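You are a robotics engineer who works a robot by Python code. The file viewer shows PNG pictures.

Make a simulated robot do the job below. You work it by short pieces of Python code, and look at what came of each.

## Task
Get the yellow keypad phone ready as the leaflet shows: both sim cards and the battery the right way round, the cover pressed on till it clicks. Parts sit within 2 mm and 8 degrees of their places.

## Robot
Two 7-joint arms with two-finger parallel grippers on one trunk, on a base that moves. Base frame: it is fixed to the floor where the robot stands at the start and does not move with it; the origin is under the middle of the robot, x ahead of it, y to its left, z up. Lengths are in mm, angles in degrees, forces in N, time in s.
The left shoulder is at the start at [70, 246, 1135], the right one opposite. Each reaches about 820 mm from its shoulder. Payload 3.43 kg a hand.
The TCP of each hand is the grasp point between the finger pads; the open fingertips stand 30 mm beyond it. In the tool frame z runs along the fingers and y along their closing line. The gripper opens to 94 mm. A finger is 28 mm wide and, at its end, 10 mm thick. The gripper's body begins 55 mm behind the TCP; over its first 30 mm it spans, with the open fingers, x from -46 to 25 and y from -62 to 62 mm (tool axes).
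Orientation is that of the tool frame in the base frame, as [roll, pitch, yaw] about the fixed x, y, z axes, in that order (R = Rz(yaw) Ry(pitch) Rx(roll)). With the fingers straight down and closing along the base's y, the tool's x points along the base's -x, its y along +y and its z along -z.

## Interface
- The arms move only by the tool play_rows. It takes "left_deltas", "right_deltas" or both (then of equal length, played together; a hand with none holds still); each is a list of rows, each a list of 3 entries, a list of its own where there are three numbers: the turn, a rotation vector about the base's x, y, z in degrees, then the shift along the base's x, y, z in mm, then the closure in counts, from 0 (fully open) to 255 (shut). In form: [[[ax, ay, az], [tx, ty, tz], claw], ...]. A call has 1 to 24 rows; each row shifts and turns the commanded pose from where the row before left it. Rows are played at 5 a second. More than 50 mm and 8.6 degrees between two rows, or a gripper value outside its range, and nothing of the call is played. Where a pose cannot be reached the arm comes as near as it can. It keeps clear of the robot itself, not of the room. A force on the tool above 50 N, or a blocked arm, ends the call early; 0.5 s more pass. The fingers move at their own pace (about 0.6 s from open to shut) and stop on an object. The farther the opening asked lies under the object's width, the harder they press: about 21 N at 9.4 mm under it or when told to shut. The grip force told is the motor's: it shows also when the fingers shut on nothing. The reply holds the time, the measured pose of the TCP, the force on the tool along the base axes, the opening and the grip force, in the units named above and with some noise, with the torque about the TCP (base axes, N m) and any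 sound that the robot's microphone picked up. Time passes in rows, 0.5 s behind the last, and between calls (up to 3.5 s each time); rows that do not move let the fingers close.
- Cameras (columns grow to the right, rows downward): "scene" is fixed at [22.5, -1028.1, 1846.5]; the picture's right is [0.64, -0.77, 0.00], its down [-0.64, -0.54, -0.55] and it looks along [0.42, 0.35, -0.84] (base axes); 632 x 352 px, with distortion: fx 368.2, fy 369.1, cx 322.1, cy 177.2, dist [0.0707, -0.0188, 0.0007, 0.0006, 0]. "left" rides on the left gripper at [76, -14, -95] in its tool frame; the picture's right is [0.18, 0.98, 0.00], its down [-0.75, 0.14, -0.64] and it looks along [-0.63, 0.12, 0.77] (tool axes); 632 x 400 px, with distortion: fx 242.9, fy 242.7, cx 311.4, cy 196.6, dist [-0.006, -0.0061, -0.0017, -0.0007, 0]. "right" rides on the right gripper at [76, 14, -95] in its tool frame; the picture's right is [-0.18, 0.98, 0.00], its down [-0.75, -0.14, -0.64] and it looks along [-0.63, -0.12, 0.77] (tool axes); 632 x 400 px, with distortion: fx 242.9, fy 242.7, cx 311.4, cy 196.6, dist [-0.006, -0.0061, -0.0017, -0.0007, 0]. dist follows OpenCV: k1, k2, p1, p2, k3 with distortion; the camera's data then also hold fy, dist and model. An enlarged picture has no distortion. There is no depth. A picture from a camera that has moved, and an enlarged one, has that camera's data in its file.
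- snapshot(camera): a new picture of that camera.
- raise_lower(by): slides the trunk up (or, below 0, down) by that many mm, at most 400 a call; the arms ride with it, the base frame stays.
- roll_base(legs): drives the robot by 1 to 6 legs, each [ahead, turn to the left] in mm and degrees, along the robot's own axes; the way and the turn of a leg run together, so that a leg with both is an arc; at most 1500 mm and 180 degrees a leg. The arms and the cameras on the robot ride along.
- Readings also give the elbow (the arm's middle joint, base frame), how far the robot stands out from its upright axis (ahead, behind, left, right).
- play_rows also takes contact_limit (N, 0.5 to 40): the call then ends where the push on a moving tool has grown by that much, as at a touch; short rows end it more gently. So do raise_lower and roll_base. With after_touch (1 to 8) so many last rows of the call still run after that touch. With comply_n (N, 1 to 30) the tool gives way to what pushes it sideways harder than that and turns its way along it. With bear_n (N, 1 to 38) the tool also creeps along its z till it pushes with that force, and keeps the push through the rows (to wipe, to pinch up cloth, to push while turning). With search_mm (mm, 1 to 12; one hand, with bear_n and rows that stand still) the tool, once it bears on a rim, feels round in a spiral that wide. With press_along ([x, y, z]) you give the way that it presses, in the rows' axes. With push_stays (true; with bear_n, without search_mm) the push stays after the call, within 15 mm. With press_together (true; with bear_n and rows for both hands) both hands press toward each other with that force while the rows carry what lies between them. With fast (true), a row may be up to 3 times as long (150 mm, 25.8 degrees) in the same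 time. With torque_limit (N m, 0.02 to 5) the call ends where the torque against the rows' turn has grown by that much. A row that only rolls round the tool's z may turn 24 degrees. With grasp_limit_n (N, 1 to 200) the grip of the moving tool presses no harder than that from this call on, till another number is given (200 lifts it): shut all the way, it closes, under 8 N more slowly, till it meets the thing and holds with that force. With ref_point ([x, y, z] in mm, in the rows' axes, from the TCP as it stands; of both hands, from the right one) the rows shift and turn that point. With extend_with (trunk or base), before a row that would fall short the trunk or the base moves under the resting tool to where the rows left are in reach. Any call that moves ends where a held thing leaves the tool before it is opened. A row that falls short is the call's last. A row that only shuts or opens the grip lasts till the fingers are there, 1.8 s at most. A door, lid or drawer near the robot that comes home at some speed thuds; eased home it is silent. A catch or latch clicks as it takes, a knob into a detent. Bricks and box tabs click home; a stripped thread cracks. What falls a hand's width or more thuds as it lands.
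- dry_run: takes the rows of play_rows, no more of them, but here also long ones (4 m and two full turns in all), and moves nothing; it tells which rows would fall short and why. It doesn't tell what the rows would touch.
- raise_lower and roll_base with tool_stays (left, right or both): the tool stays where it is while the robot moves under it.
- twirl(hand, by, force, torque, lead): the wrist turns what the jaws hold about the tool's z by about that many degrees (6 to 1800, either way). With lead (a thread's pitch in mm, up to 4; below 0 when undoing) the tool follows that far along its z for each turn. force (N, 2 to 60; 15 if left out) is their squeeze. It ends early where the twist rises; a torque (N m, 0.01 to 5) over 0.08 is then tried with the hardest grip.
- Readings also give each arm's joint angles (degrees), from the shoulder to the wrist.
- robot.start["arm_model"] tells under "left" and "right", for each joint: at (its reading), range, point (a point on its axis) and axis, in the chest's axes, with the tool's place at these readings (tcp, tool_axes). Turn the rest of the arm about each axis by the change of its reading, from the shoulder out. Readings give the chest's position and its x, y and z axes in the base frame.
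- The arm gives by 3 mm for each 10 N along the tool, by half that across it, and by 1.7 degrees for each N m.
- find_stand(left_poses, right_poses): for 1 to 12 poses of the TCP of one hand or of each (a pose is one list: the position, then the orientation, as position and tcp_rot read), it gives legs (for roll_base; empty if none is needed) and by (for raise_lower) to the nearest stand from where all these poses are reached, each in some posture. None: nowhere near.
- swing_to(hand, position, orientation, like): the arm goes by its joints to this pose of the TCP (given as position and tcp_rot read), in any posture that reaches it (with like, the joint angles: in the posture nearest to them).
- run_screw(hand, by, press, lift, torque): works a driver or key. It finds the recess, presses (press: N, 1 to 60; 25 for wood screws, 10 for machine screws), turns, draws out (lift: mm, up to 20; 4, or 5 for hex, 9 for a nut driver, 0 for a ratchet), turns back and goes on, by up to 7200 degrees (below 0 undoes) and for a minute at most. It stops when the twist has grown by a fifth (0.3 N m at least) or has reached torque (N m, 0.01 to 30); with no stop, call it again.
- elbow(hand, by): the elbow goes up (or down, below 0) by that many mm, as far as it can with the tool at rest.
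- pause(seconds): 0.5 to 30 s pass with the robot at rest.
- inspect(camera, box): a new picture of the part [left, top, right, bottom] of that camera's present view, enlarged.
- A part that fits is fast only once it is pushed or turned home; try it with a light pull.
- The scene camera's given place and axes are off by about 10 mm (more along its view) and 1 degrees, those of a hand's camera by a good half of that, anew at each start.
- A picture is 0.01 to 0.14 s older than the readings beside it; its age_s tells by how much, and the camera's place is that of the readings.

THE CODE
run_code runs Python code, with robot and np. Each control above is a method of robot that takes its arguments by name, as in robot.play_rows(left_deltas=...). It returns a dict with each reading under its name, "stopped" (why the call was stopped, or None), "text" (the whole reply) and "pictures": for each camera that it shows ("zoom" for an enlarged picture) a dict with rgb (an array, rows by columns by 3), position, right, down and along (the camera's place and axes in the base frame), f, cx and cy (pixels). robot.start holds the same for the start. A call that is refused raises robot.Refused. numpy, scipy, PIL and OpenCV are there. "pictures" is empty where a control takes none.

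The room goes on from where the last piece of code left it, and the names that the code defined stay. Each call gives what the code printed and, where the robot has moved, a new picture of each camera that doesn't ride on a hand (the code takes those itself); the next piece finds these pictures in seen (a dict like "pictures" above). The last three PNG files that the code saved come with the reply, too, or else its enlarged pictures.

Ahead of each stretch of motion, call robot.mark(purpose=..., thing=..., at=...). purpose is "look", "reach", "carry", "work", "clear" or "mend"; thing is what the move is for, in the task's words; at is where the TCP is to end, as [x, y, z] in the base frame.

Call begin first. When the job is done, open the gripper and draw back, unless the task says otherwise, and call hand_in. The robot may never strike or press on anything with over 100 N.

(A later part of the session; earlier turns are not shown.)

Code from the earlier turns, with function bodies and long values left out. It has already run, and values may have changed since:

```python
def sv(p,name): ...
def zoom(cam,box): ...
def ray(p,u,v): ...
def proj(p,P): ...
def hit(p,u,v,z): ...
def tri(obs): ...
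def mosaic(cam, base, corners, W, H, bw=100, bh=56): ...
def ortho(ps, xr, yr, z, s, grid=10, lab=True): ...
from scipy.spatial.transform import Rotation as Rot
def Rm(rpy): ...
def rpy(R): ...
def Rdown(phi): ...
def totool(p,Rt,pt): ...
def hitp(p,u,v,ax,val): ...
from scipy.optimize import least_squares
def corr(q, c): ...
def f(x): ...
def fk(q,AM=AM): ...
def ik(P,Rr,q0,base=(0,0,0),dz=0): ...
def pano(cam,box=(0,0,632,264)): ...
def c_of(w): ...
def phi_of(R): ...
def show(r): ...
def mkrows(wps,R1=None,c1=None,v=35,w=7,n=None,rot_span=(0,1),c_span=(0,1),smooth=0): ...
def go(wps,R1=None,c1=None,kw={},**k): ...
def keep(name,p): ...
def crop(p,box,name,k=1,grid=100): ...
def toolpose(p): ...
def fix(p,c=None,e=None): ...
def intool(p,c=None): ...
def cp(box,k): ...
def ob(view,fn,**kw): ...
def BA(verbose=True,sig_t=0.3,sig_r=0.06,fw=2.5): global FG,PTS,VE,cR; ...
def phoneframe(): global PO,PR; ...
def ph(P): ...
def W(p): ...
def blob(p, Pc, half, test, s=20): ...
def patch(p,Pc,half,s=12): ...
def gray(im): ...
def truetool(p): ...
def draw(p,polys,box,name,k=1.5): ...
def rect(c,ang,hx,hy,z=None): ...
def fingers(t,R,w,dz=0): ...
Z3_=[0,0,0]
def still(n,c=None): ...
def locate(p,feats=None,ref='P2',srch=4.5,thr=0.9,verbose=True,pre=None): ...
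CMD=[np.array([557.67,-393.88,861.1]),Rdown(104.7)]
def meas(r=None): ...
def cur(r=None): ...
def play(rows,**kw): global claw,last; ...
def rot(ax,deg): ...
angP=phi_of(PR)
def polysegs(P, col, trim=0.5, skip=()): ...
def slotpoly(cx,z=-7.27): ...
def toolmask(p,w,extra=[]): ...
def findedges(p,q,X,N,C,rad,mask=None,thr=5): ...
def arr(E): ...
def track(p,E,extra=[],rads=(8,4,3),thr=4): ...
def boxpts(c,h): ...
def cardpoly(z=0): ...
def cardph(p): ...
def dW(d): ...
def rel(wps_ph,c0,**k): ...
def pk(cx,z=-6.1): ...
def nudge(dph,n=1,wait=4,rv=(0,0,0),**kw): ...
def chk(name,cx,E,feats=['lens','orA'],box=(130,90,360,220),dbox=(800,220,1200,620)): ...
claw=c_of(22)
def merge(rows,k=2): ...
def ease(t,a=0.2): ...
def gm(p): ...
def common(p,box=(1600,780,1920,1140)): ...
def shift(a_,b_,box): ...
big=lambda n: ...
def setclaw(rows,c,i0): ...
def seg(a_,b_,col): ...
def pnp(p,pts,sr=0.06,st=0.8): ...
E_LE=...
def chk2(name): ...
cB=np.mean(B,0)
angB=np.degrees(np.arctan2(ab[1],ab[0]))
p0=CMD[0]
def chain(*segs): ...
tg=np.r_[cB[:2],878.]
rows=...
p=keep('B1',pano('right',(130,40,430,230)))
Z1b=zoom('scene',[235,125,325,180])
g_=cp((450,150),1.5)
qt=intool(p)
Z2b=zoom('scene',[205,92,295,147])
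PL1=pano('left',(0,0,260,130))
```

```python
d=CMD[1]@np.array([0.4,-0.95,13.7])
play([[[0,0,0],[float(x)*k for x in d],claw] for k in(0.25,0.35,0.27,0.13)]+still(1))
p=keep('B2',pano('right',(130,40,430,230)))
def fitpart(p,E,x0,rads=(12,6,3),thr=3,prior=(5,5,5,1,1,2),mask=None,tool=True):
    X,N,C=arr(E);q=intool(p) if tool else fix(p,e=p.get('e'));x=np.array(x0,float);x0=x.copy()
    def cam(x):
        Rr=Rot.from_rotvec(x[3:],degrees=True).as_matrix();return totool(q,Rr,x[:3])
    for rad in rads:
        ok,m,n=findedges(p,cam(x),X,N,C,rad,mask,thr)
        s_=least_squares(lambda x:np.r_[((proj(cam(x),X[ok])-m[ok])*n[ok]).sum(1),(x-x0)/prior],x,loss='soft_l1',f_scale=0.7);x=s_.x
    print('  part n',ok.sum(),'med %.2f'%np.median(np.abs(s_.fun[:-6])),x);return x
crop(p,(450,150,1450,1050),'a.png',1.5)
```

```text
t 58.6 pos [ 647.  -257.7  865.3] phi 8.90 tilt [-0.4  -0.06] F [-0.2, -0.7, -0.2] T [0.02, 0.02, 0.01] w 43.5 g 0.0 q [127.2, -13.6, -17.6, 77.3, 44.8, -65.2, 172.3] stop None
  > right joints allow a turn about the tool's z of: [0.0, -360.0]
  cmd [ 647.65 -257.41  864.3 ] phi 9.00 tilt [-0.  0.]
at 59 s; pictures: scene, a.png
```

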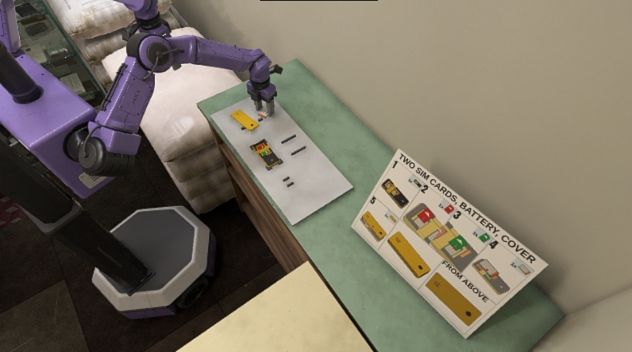

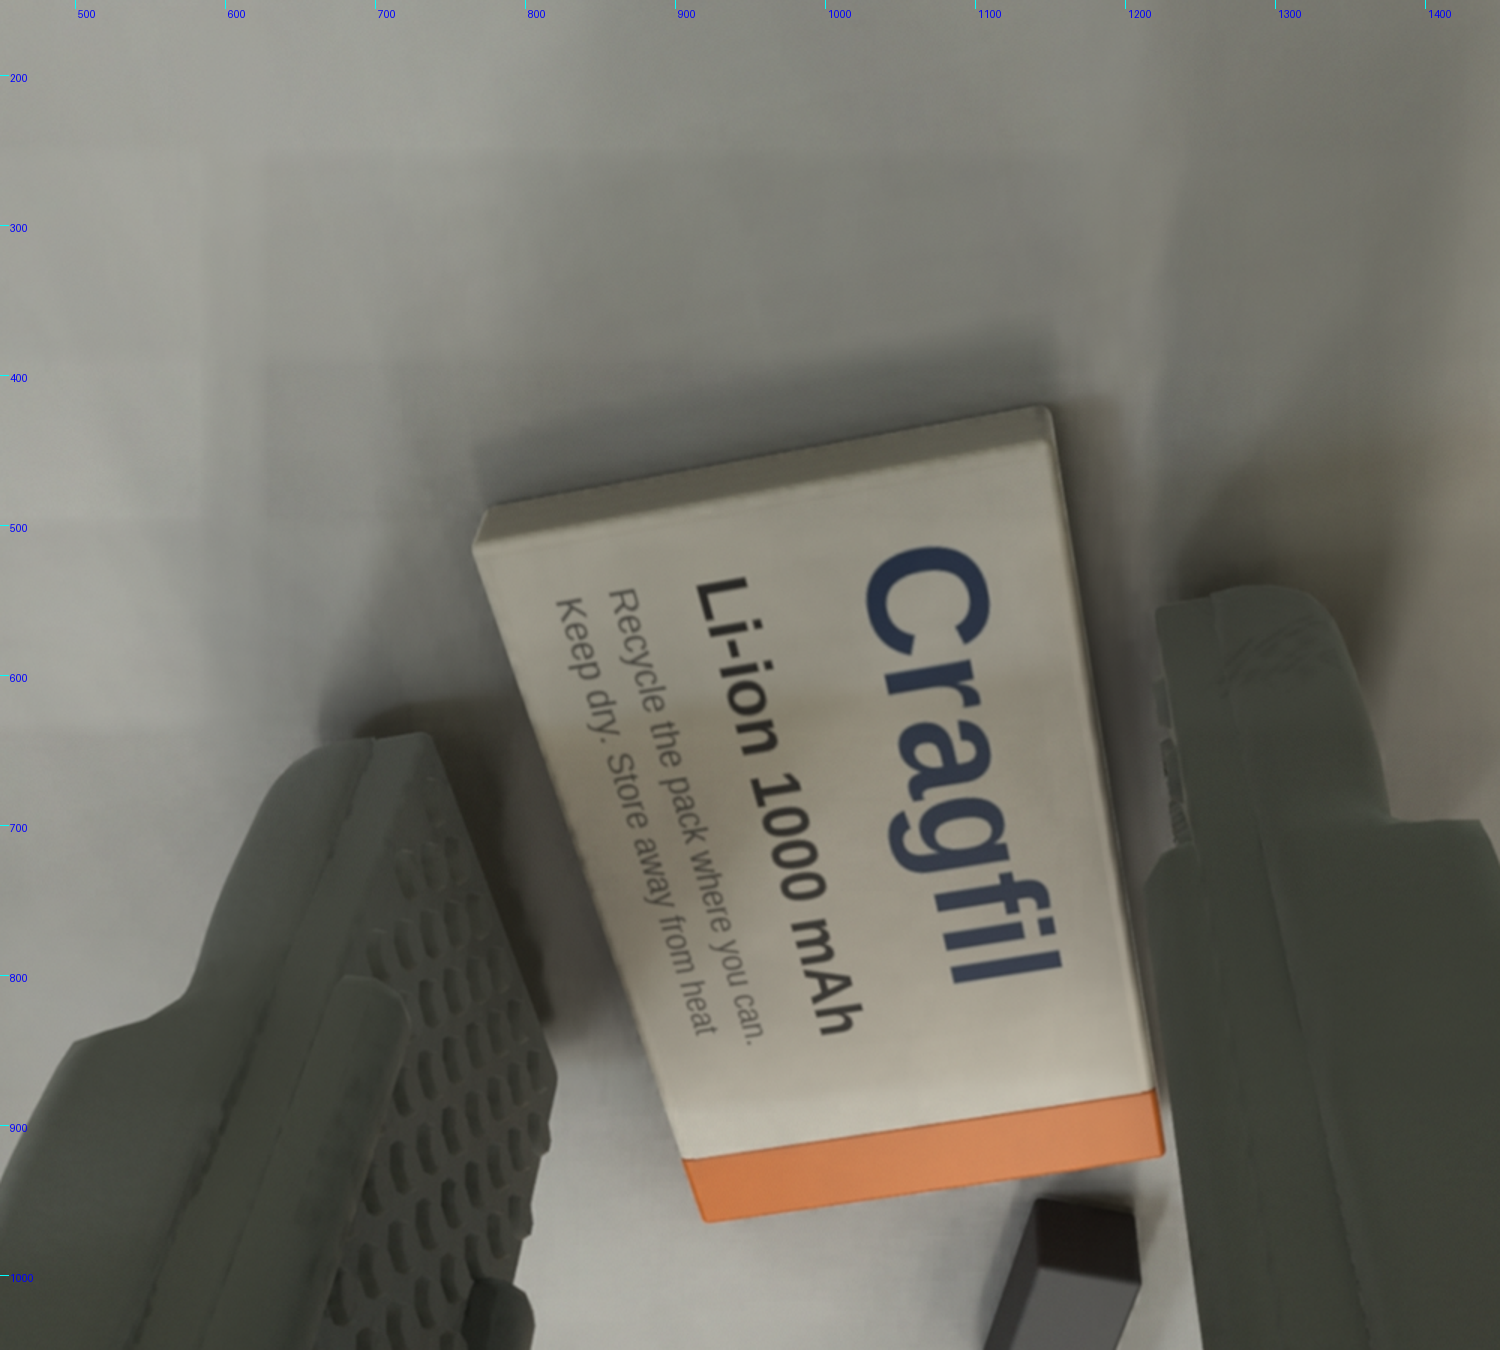

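```python
g_=cp((450,150),1.5);qt=intool(p)
for z_ in(27,28,29):
    C=[hitp(qt,*g_(*uv),2,z_)[:2] for uv in[(470,549),(1049,439),(1164,1156),(704,1224)]]
    print(z_,C,np.mean(C,0),[round(float(np.linalg.norm(C[i]-C[(i+1)%4])),2) for i in range(4)])
```

```text
27 [array([ 25.9 , -15.55]), array([26.22, 18.15]), array([-26.34,  18.32]), array([-26.53, -15.32])] [-0.19  1.4 ] [33.69, 52.57, 33.64, 52.43]
28 [array([ 25.51, -15.85]), array([25.83, 18.13]), array([-27.18,  18.3 ]), array([-27.36, -15.62])] [-0.8   1.24] [33.97, 53.0, 33.92, 52.87]
29 [array([ 25.11, -16.15]), array([25.44, 18.11]), array([-28.01,  18.29]), array([-28.2 , -15.92])] [-1.41  1.08] [34.25, 53.44, 34.21, 53.31]
at 59 s; pictures: none, as the robot has not moved
```

```python
d=CMD[1]@np.array([-0.5,0.8,0.3])
play([[[0,0,0],[float(x) for x in d],255]]+still(3,255),grasp_limit_n=6)
p=keep('B3',pano('right',(190,70,390,230)));crop(p,(100,0,1100,900),'a.png',1.5)
```

```text
t 59.9 pos [ 647.  -258.   865.2] phi 8.90 tilt [-0.4  -0.06] F [0.5, 0.5, 1.4] T [-0.01, 0.01, -0.02] w 33.8 g 3.5 q [127.1, -13.6, -17.6, 77.2, 44.8, -65.2, 172.3] stop None
  > right_mean force: [-0.11, -0.25, -0.15]
  > right joints allow a turn about the tool's z of: [0.0, -360.0]
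  cmd [ 647.28 -258.28  864.  ] phi 9.00 tilt [-0.  0.]
at 60 s; pictures: scene, a.png
```

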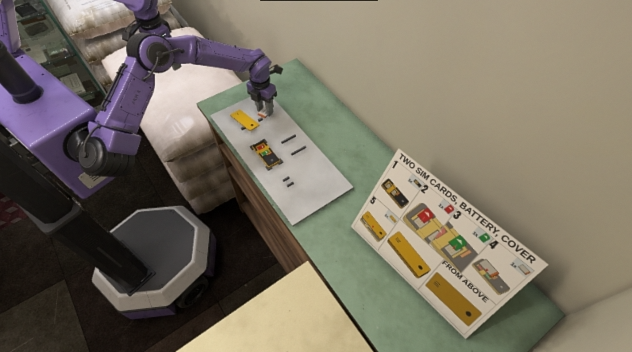

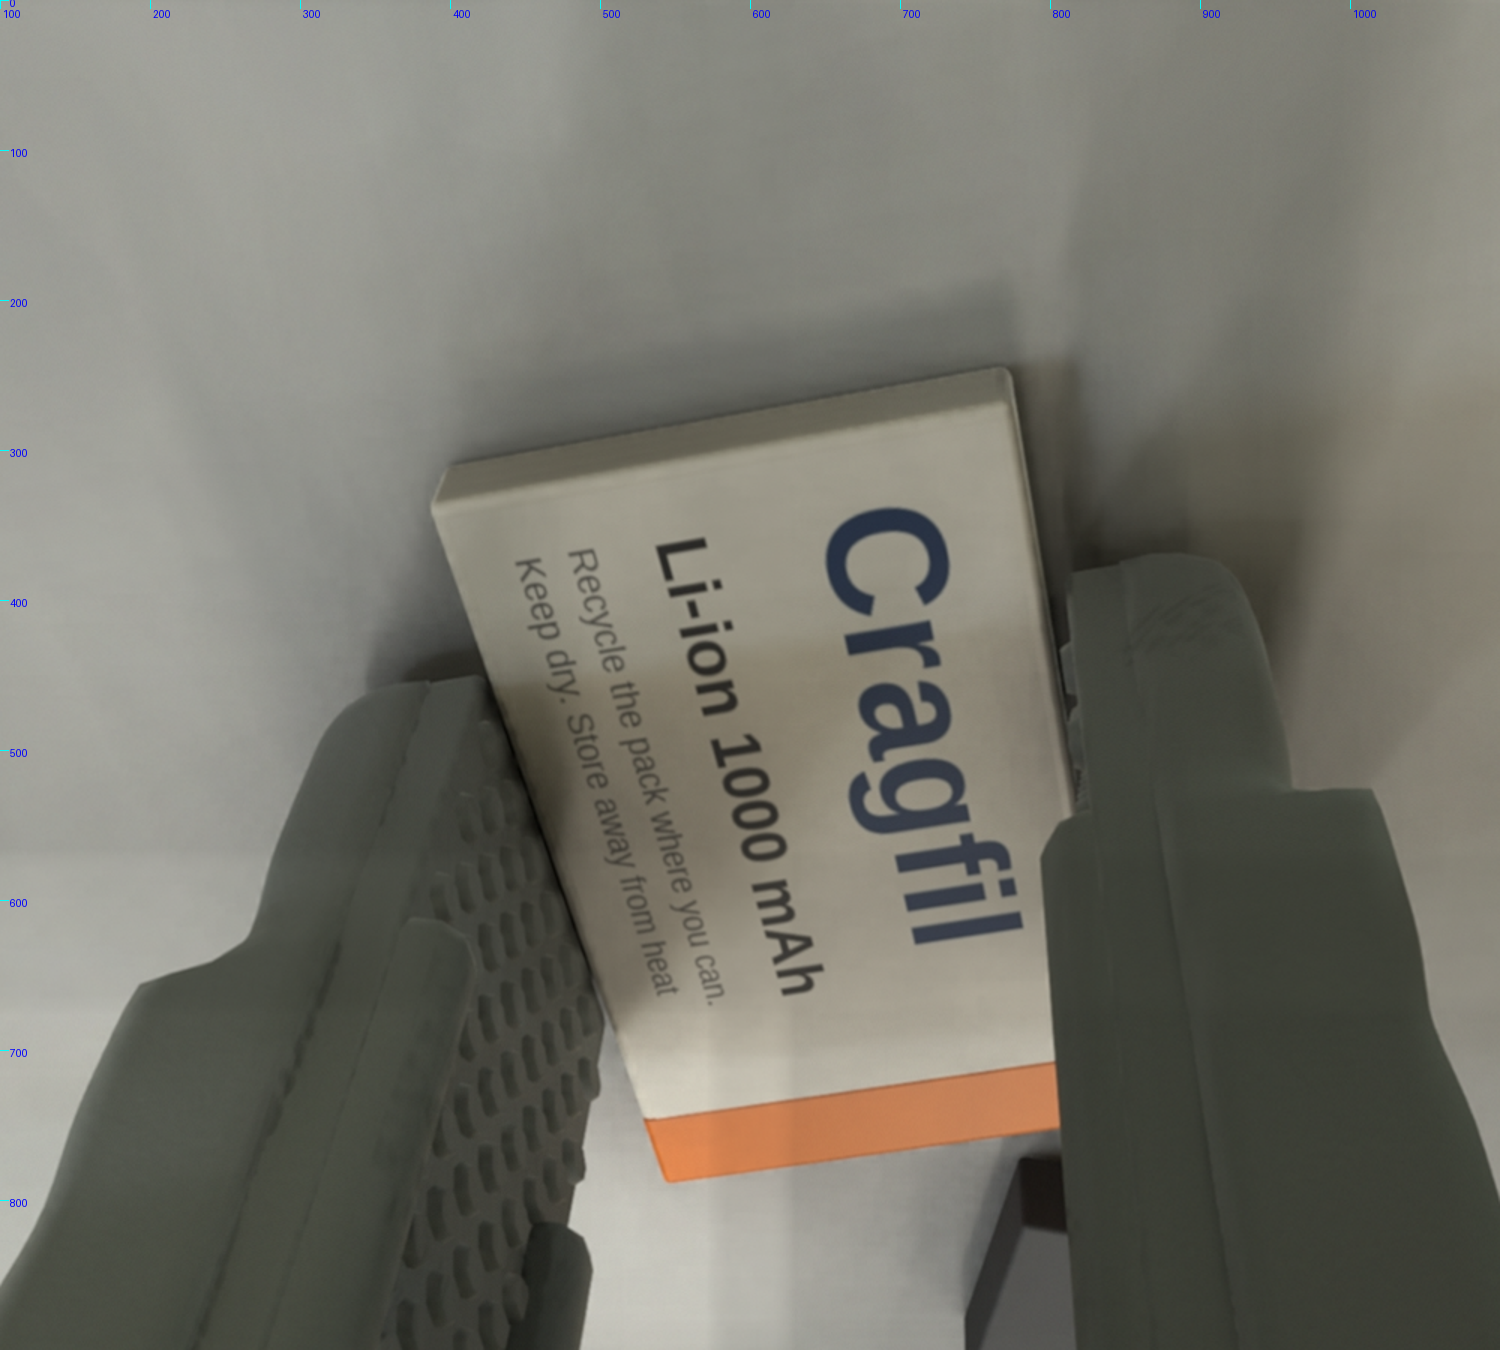

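```python
g_=cp((100,0),1.5);qt=intool(p)
for z_ in(27.5,28,28.5):
    C=[hitp(qt,*g_(*uv),2,z_)[:2] for uv in[(429,510),(1008,400),(665,1184)]];print(z_,C,np.linalg.norm(C[0]-C[1]),np.linalg.norm(C[0]-C[2]))
cardT=np.array([-0.5,0,33.4])   # battery's bottom centre
R3=Rdown(angP+180);tgt=W((0,0,3.5))-R3@cardT;p0=CMD[0].copy()
robot.mark(purpose='carry',thing='battery',at=[float(x) for x in W((0,0,-3))-R3@cardT])
rows=chain((p0+[0,0,3],CMD[1],1),(p0+[0,0,22],CMD[1],3),(p0+[-15,-25,32],Rdown(22),2),(tgt+[6,4,12],R3,9),(tgt,R3,3))
print(max(np.linalg.norm(r_[0]) for r_ in rows),robot.dry_run(right_deltas=rows)['text'])
play(rows+still(3))
p=keep('B4',pano('right',(150,20,430,240)));crop(p,(200,100,1500,1320),'a.png',1.15)
```

```text
27.5 [array([ 25.63, -17.29]), array([25.95, 16.65]), array([-27.09, -17.31])] 33.9398098407255 52.723708627329806
28 [array([ 25.43, -17.44]), array([25.75, 16.64]), array([-27.51, -17.47])] 34.08093329786718 52.94293649188582
28.5 [array([ 25.23, -17.6 ]), array([25.56, 16.62]), array([-27.93, -17.63])] 34.222056755008865 53.16216435644182
6.3048719619013625 every row is in reach
t 64.6 pos [ 510.2 -379.3  882.2] phi 75.20 tilt [ 0.02 -0.32] F [-0.4, -0.3, -0.1] T [0.03, 0.01, -0.03] w 33.8 g 3.6 q [149.8, 5.8, -18.5, 109.9, 18.3, -46.4, 93.3] stop None
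  > right_mean force: [0.03, 0.03, -0.2]
  > right joints allow a turn about the tool's z of: [100.0, -330.0]
  cmd [ 509.55 -380.75  880.9 ] phi 75.20 tilt [0. 0.]
at 65 s; pictures: scene, a.png
```

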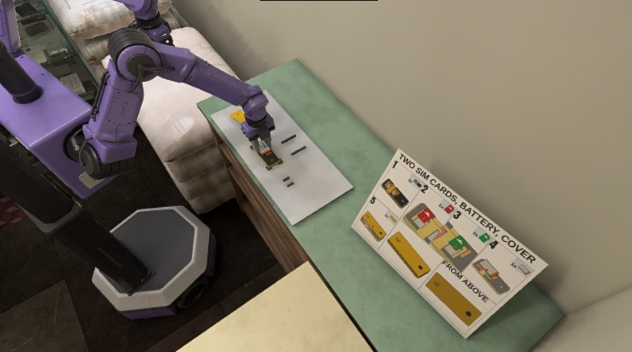

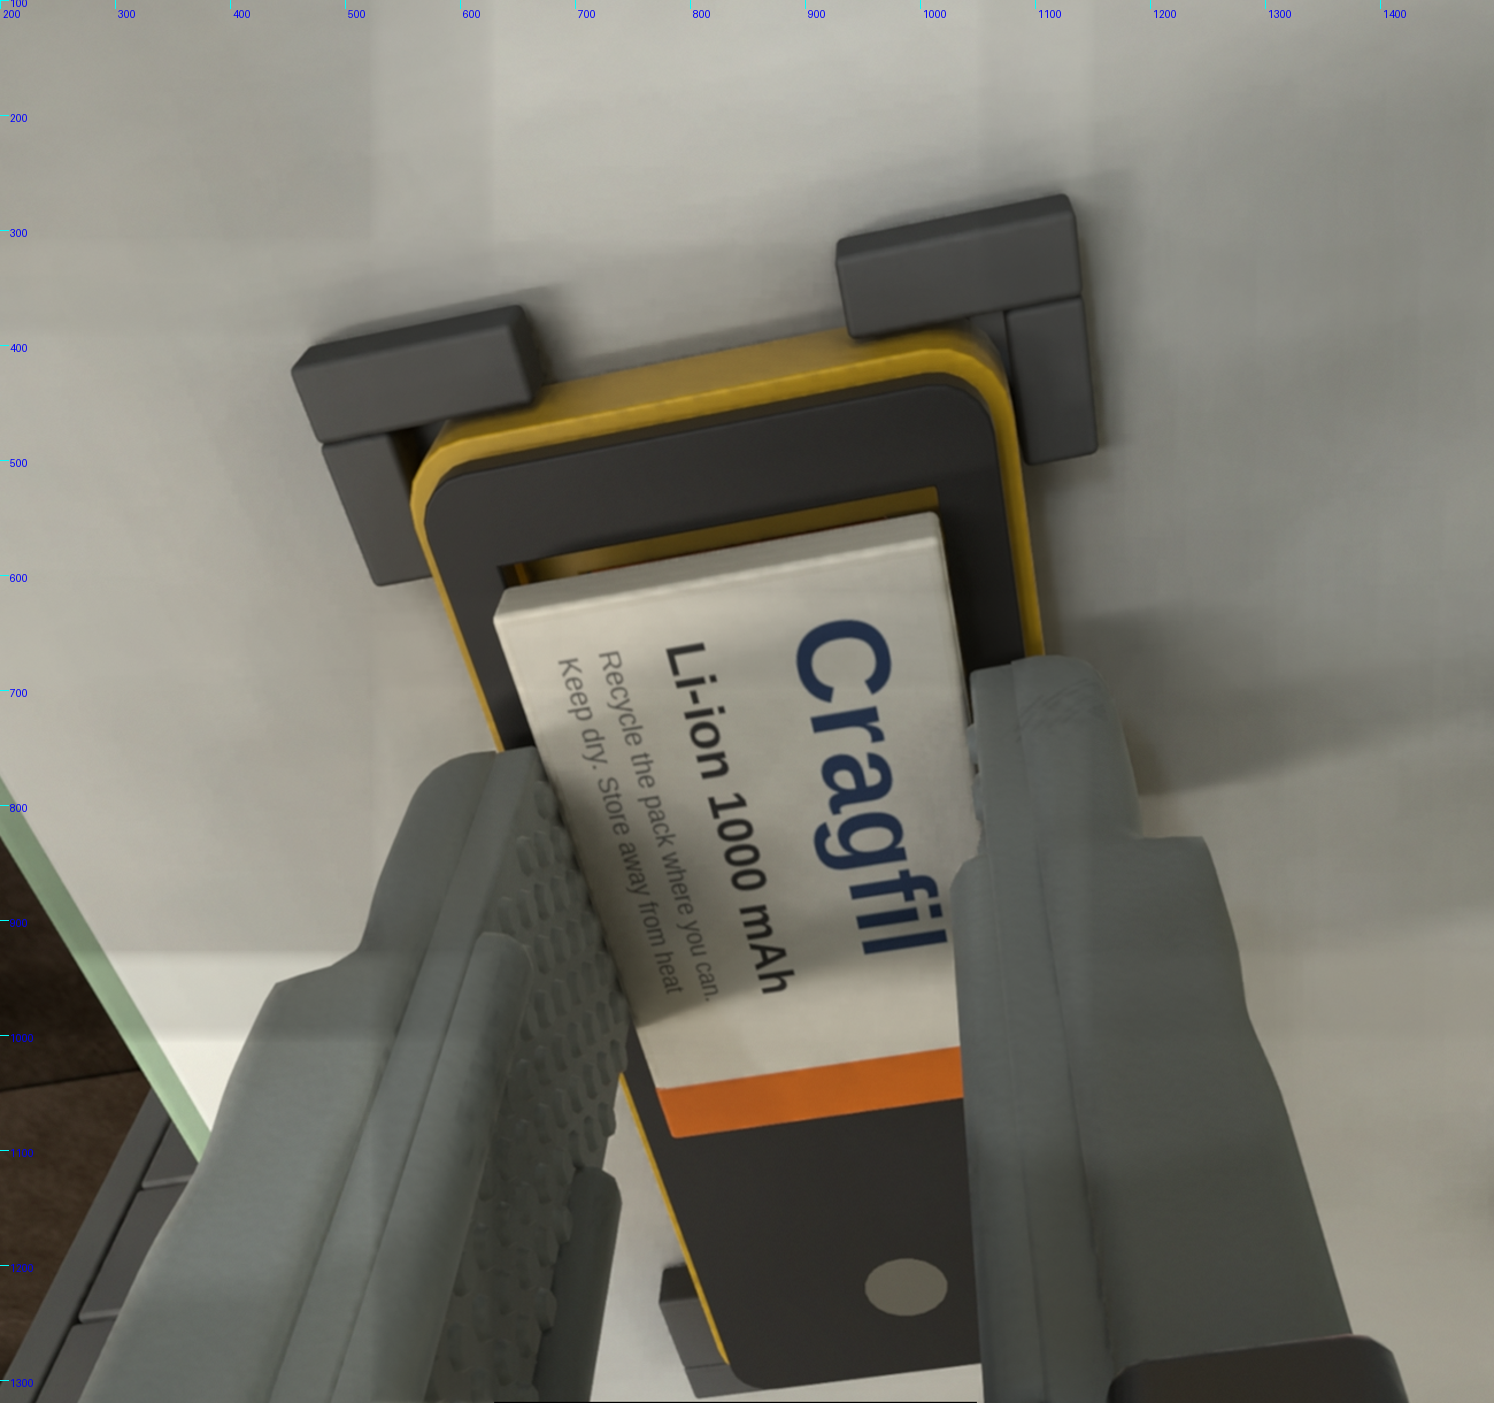

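```python
g_=cp((200,100),1.15)
e,rs=pnp(p,[(W((-27,-17.53,0)),g_(496,565)),(W((-27,17.53,0.1)),g_(937,486)),(PTS['lens'],g_(906,1287.3))]);p['e']=e;print(e,rs)
qt=intool(p)
for z_ in(27.5,28):
    C=[hitp(qt,*g_(*uv),2,z_)[:2] for uv in[(492,621),(936,537),(673,1139)]];print(z_,C,[hitp(qt,*g_(*uv),2,z_+5.5)[:2] for uv in[(505,589),(938,511)]])
cardT=np.array([-0.8,-0.25,33.4]);c0=cardph(p);print((truetool(p)[0]-CMD[0])@PR)
t,R=truetool(p)
draw(p,[(W(rect((0,0,0),0,27,17.53)),(255,0,255,255)),([t+R@x for x in rect(cardT,0,26.5,17)],(0,255,0,255)),([t+R@x for x in rect(cardT-[0,0,5.5],0,26.5,17)],(0,255,255,255))],(530,370,1130,720),'a.png',2.6)
```

```text
[-0.04  0.03 -1.08  0.01  0.01  0.05] [[ 0.4   0.96]
 [-0.47 -0.91]
 [ 0.11 -0.11]]
27.5 [array([ 25.6 , -17.13]), array([25.9 , 16.81]), array([-27.29, -17.15])] [array([ 25.74, -17.01]), array([25.68, 17.1 ])]
28 [array([ 25.4 , -17.29]), array([25.7 , 16.79]), array([-27.71, -17.31])] [array([ 25.56, -17.16]), array([25.49, 17.09])]
  held part in phone frame [ 0.52 -0.    2.31] yaw 179.89 x-slope -0.35 y-slope -0.03
[ 0.01  0.27 -1.2 ]
at 65 s; pictures: a.png
```

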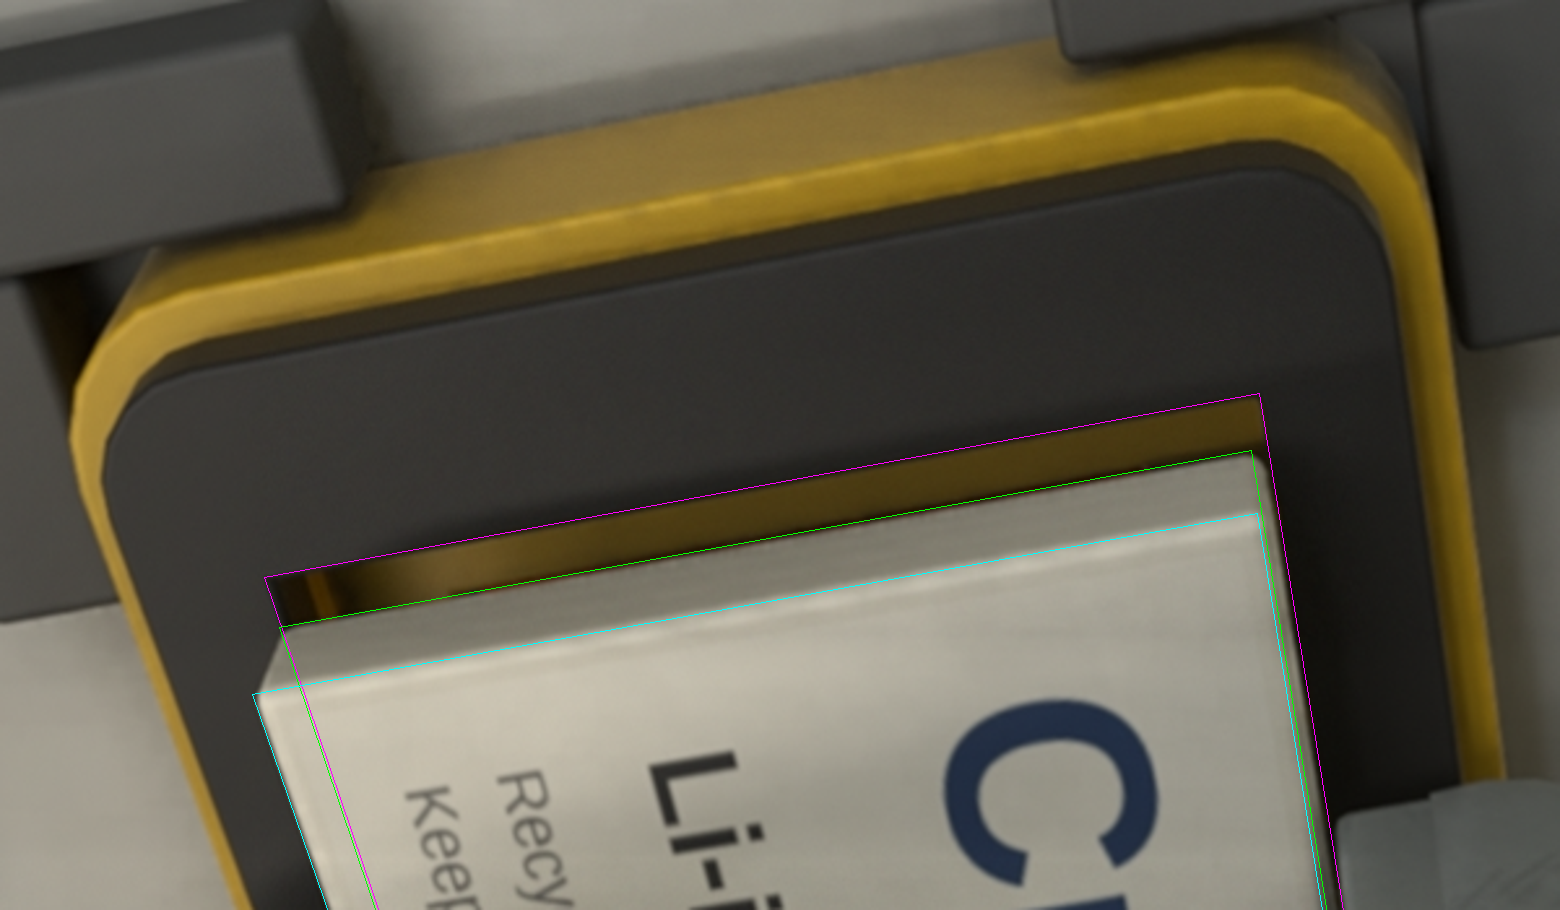

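```python
cardT=np.array([-0.85,0,33.3]);batbox=[boxpts(cardT-[0,0,2.75],(26.8,17.3,2.9))]
B4=p;q=fix(B4,e=B4['e'])
# edges of the phone's near end, taken from this picture
print([ph(hit(q,*g_(*uv),PO[2]+z_)) for uv,z_ in[((700,415),-3),((700,428),0),((700,392),-3),((460,628),0),((1012,540),-3),((670,1200),0)]])
nudge((-0.65,-0.2,-1.5),2,wait=3,rv=(0,0,0.1))
def chk3(name,show_=True):
    p=keep(name,pano('right',(200,60,380,245)));locate(p,['lens'],verbose=False)
    track(p,E_LE+E_END,batbox,rads=(9,5,3),thr=3);c0=cardph(p);print('  true-cmd',(truetool(p)[0]-CMD[0])@PR)
    t,R=truetool(p)
    draw(p,[(W(rect((0,0,0),0,27,17.53)),(255,0,255,160)),([t+R@x for x in rect(cardT,0,26.5,17)],(0,255,0,160))],(230,130,830,480),'a.png',2.6);return p,c0
def learn(p,E,rad=6):
    X,N,C=arr(E);q=fix(p,e=p['e']);ok,m,n=findedges(p,q,W(X),N@PR.T,C,rad,None,3)
    return [(ph(hit(q,*m[i],W(X[i])[2])),N[i],C[i]) for i in range(len(X)) if ok[i]]
YB=np.array([1,.7,-.6])
E_END=learn(B4,seg((-34.2,16,-3),(-34.2,-16,-3),-YB)+seg((-28,-22.4,0),(-14,-22.4,0),-YB)+seg((-14,22.4,-3),(-28,22.4,-3),-YB)+seg((34,-22.4,0),(66,-22.4,0),-YB),12)
print(len(E_END),np.array([e_[0] for e_ in E_END])[::8])
p,c0=chk3('B5')
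```

```text
[array([-34.39,   0.62,  -3.  ]), array([-34.39,   0.85,   0.  ]), array([-36.03,   1.04,  -3.  ]), array([-22.61, -22.1 ,   0.  ]), array([-20.41,  22.68,  -3.  ]), array([ 42.3 , -22.16,   0.  ])]
t 65.7 pos [ 510.  -379.8  880.4] phi 75.20 tilt [ 0.02 -0.32] F [0.7, 0.5, 0.5] T [-0.01, 0.0, 0.01] w 33.8 g 3.6 q [149.6, 5.9, -18.4, 109.8, 18.3, -46.2, 93.2] stop None
  > right_mean force: [-0.06, 0.21, -0.43]
  > right joints allow a turn about the tool's z of: [100.0, -330.0]
  cmd [ 509.52 -380.07  879.4 ] phi 75.30 tilt [0. 0.]
114 [[-34.3   15.5   -3.  ]
 [-34.3    9.14  -3.  ]
 [-34.31   2.79  -3.  ]
 [-34.31  -3.57  -3.  ]
 [-34.31  -9.92  -3.  ]
 [-27.55 -22.12   0.  ]
 [-21.05 -22.11   0.  ]
 [-14.56 -22.1    0.  ]
 [-20.18  22.54  -3.  ]
 [-26.68  22.55  -3.  ]
 [ 39.21 -22.18   0.  ]
 [ 45.57 -22.18   0.  ]
 [ 51.93 -22.2    0.  ]
 [ 58.29 -22.2    0.  ]
 [ 64.65 -22.23   0.  ]]
  track n 144 med res 0.04 e [-0.76 -1.17  0.33 -0.01  0.    0.08]
  held part in phone frame [0.61 0.3  1.04] yaw 179.85 x-slope -0.31 y-slope -0.02
  true-cmd [ 0.73  0.51 -1.06]
at 66 s; pictures: scene, a.png
```

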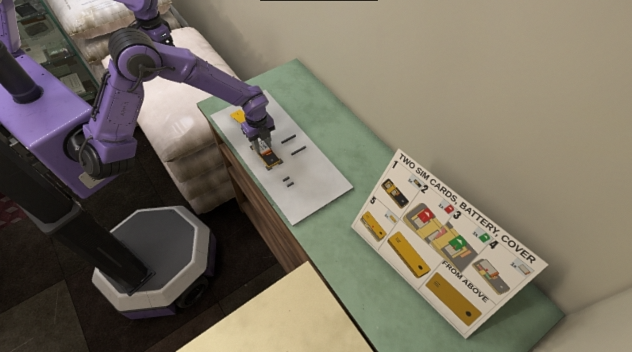

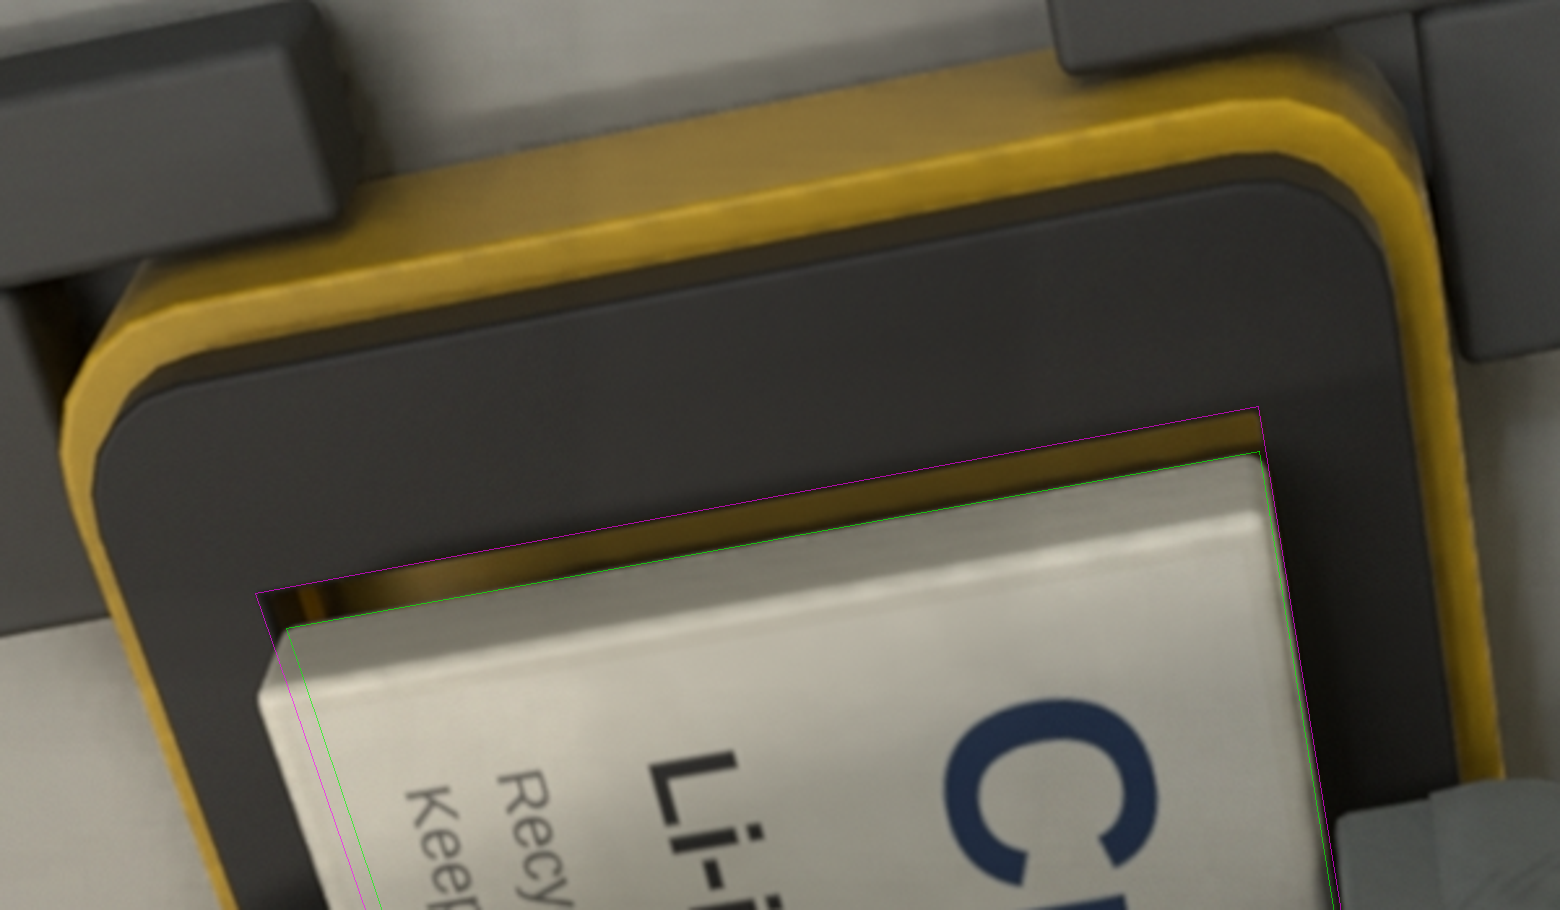

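```python
nudge((-0.6,-0.25,-0.8),1,wait=3)
p,c0=chk3('B6')
```

```text
t 66.6 pos [ 509.9 -378.3  879.2] phi 75.20 tilt [-0.08 -0.29] F [-0.1, -0.2, 0.2] T [0.01, 0.0, 0.01] w 33.8 g 4.2 q [149.5, 5.7, -18.2, 110.1, 18.4, -45.9, 93.3] stop None
  > right_mean force: [0.17, 0.0, -0.31]
  > right joints allow a turn about the tool's z of: [100.0, -330.0]
  cmd [ 509.43 -379.43  878.6 ] phi 75.30 tilt [0. 0.]
  track n 142 med res 0.04 e [-0.32 -0.22  0.62 -0.01  0.    0.05]
  held part in phone frame [-1.35 -0.66 -0.27] yaw 179.84 x-slope -0.32 y-slope -0.01
  true-cmd [-0.63 -0.2  -1.57]
at 67 s; pictures: scene, a.png
```

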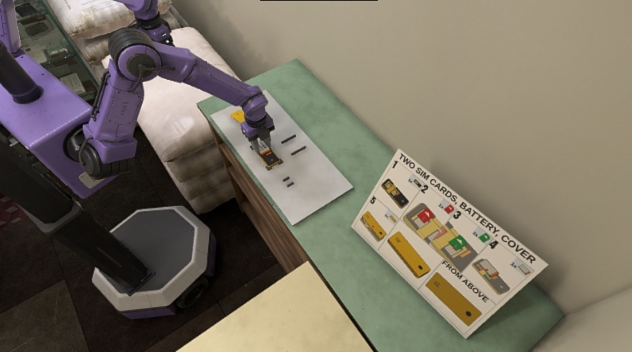

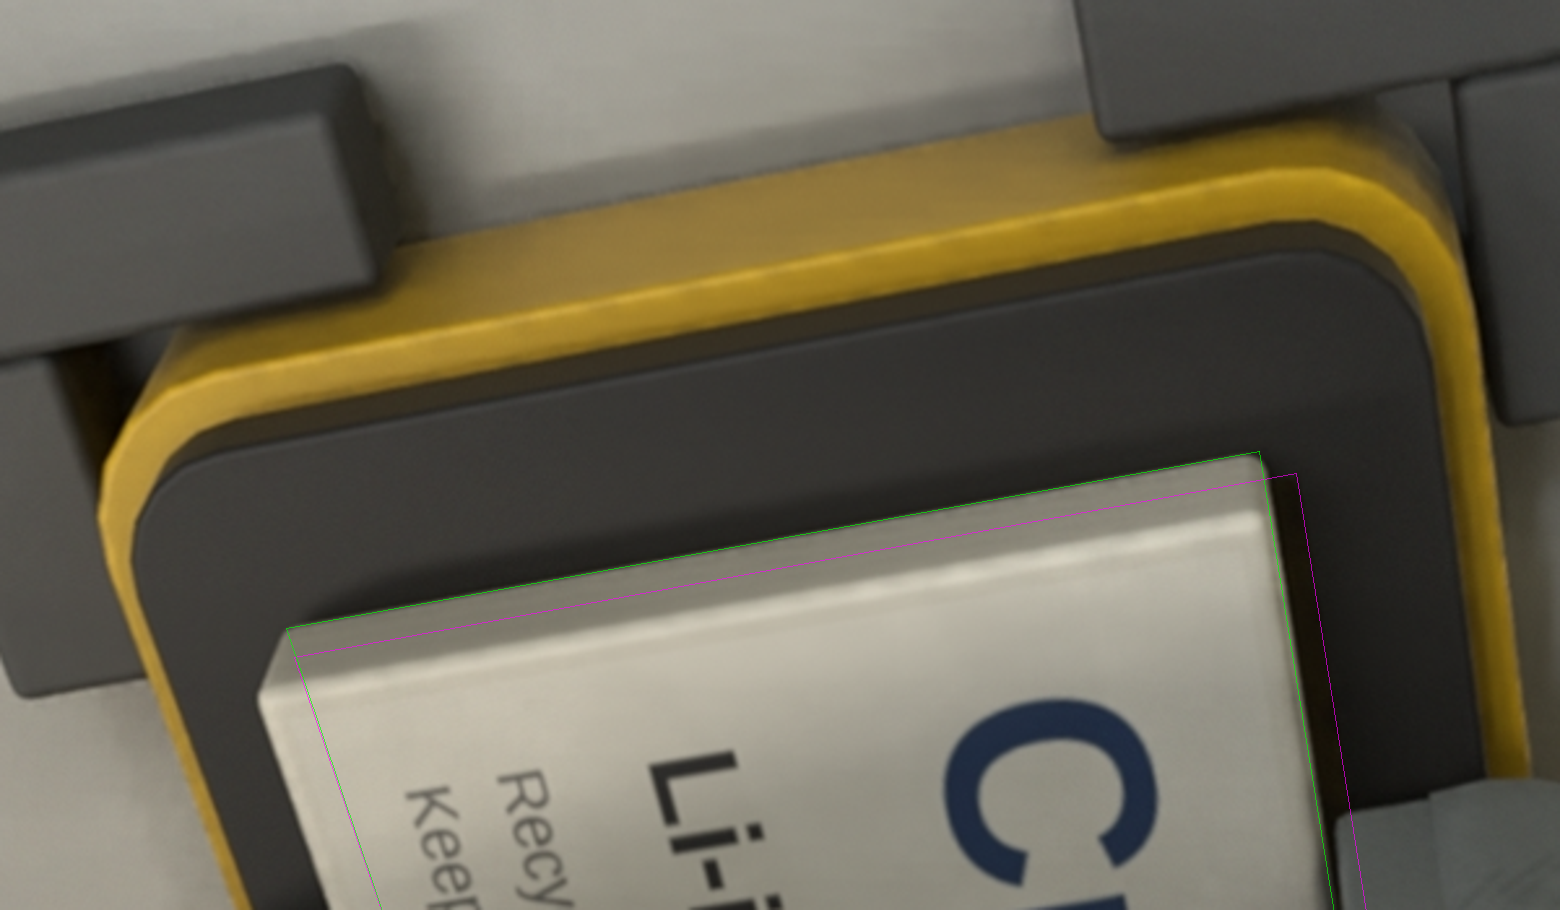

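```python
nudge((0.85,0.4,-0.4),2,wait=3)
p,c0=chk3('B7')
```

```text
t 67.7 pos [ 510.9 -380.   878.1] phi 75.10 tilt [-0.13 -0.48] F [0.0, 0.0, -0.3] T [-0.02, -0.01, 0.0] w 33.8 g 3.7 q [149.4, 5.8, -18.3, 109.8, 18.4, -45.9, 93.2] stop None
  > right_mean force: [0.01, 0.2, -0.62]
  > right joints allow a turn about the tool's z of: [100.0, -330.0]
  cmd [ 509.6  -380.35  878.2 ] phi 75.30 tilt [0. 0.]
  track n 143 med res 0.01 e [ 0.6  -2.21 -0.14 -0.04  0.    0.04]
  held part in phone frame [-0.68  0.26 -0.5 ] yaw 179.84 x-slope -0.29 y-slope -0.02
  true-cmd [-0.8   0.32 -1.41]
at 68 s; pictures: scene, a.png
```

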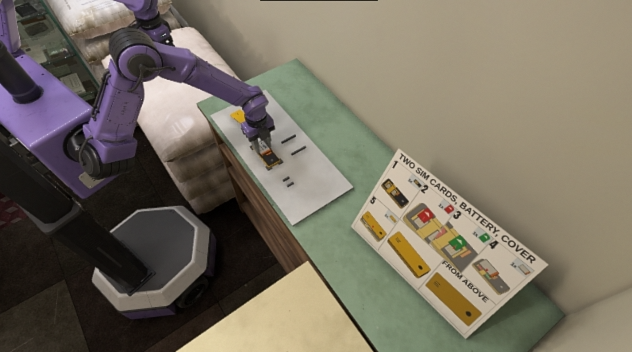

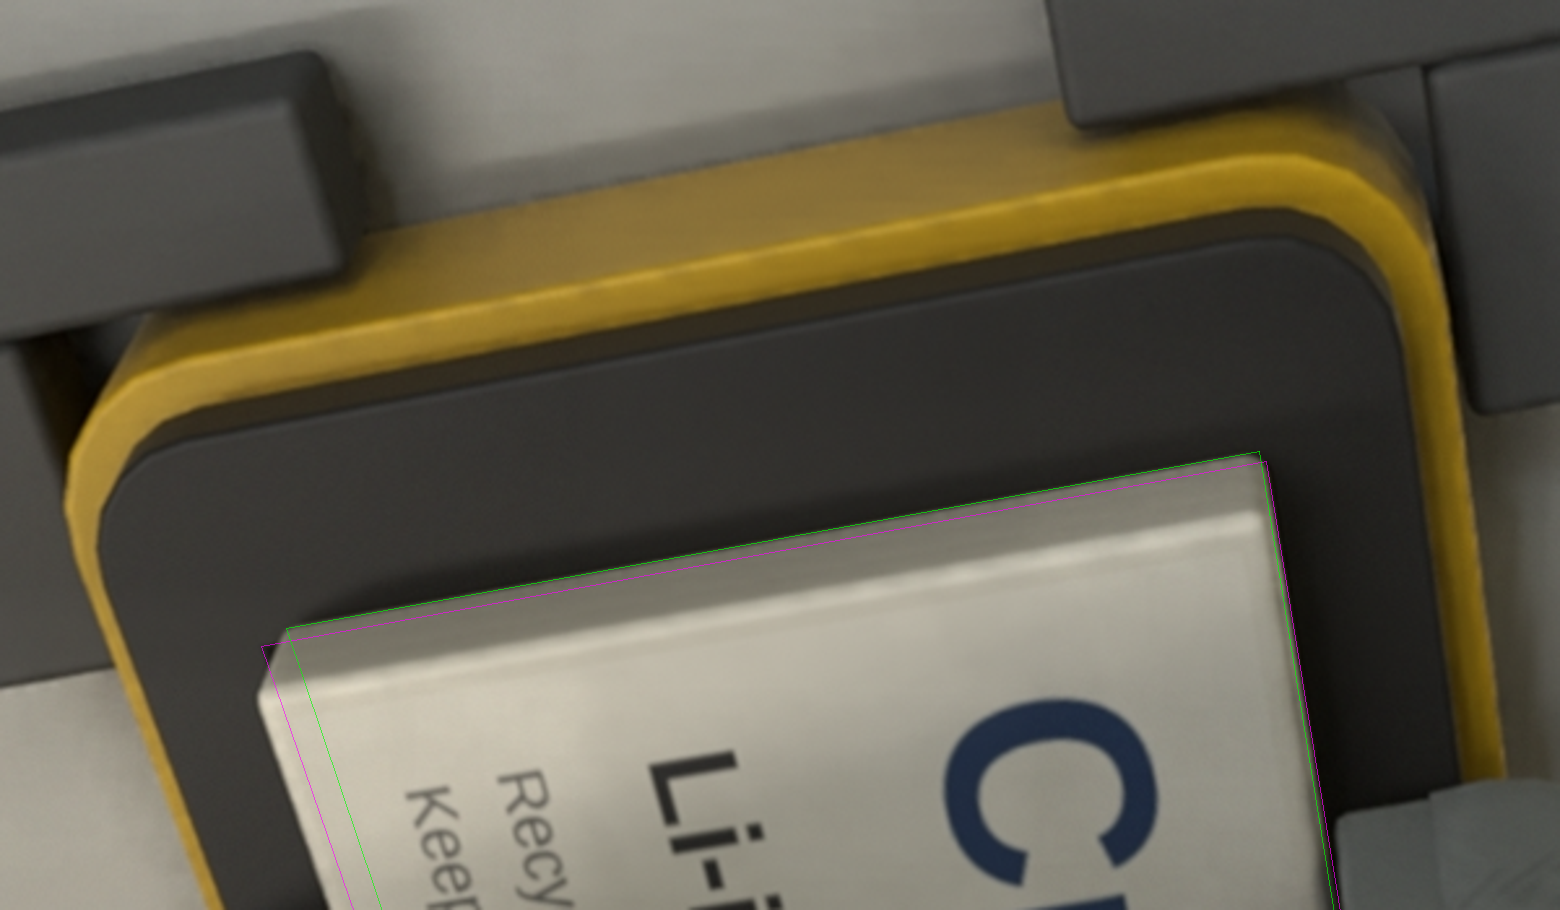

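```python
nudge((0.7,-0.15,-0.6),2,wait=3)
p,c0=chk3('B8')
```

```text
t 68.8 pos [ 509.7 -379.6  877.4] phi 75.10 tilt [-0.1  -0.39] F [0.0, -0.5, 0.4] T [0.01, -0.02, 0.0] w 33.8 g 3.4 q [149.5, 5.9, -18.4, 110.1, 18.3, -45.7, 93.0] stop None
  > right_mean force: [0.36, 0.12, -0.39]
  > right joints allow a turn about the tool's z of: [100.0, -330.0]
  cmd [ 509.28 -380.99  877.6 ] phi 75.30 tilt [0. 0.]
  track n 144 med res 0.01 e [ 1.08 -0.55 -1.27 -0.03 -0.    0.07]
  held part in phone frame [ 0.73 -0.84 -0.95] yaw 179.86 x-slope -0.33 y-slope -0.09
  true-cmd [-0.11 -0.58 -1.25]
at 69 s; pictures: scene, a.png
```

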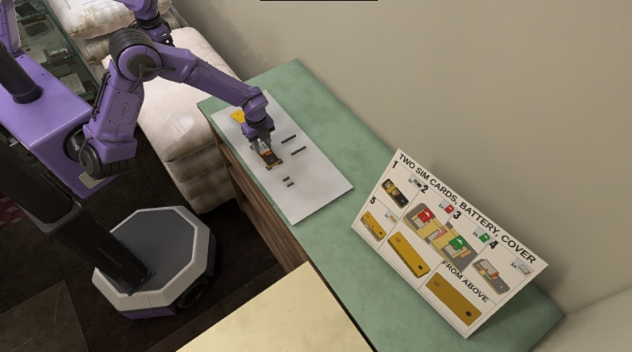

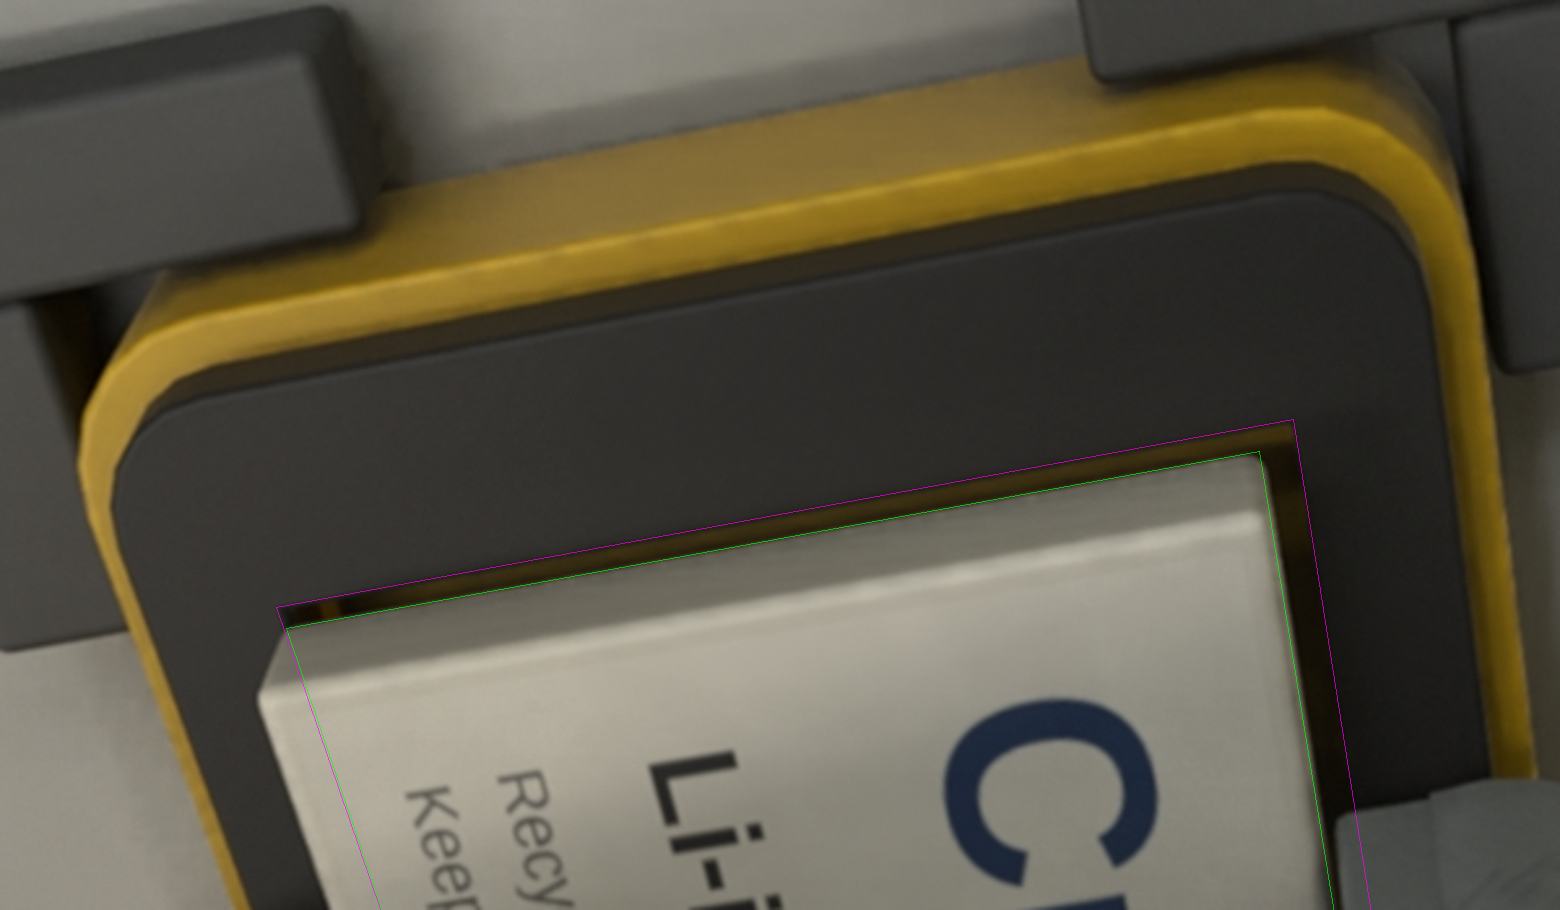

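```python
nudge((-0.2,0.45,-0.9),2,wait=3)
p,c0=chk3('B9')
```

```text
t 69.9 pos [ 509.8 -379.6  877.2] phi 75.10 tilt [-0.2  -0.36] F [-0.1, 0.5, 3.1] T [-0.01, 0.03, 0.02] w 33.8 g 3.9 q [149.3, 6.0, -18.4, 110.0, 18.3, -45.8, 93.0] stop None
  > right_mean force: [0.09, -0.07, 1.97]
  > right joints allow a turn about the tool's z of: [100.0, -330.0]
  cmd [ 509.77 -380.91  876.7 ] phi 75.30 tilt [0. 0.]
  track n 144 med res 0.02 e [ 1.04 -0.4  -1.21 -0.03 -0.    0.07]
  held part in phone frame [ 0.57 -0.79 -1.17] yaw 179.85 x-slope -0.33 y-slope -0.12
  true-cmd [-0.08 -0.97 -0.58]
at 70 s; pictures: scene, a.png
```

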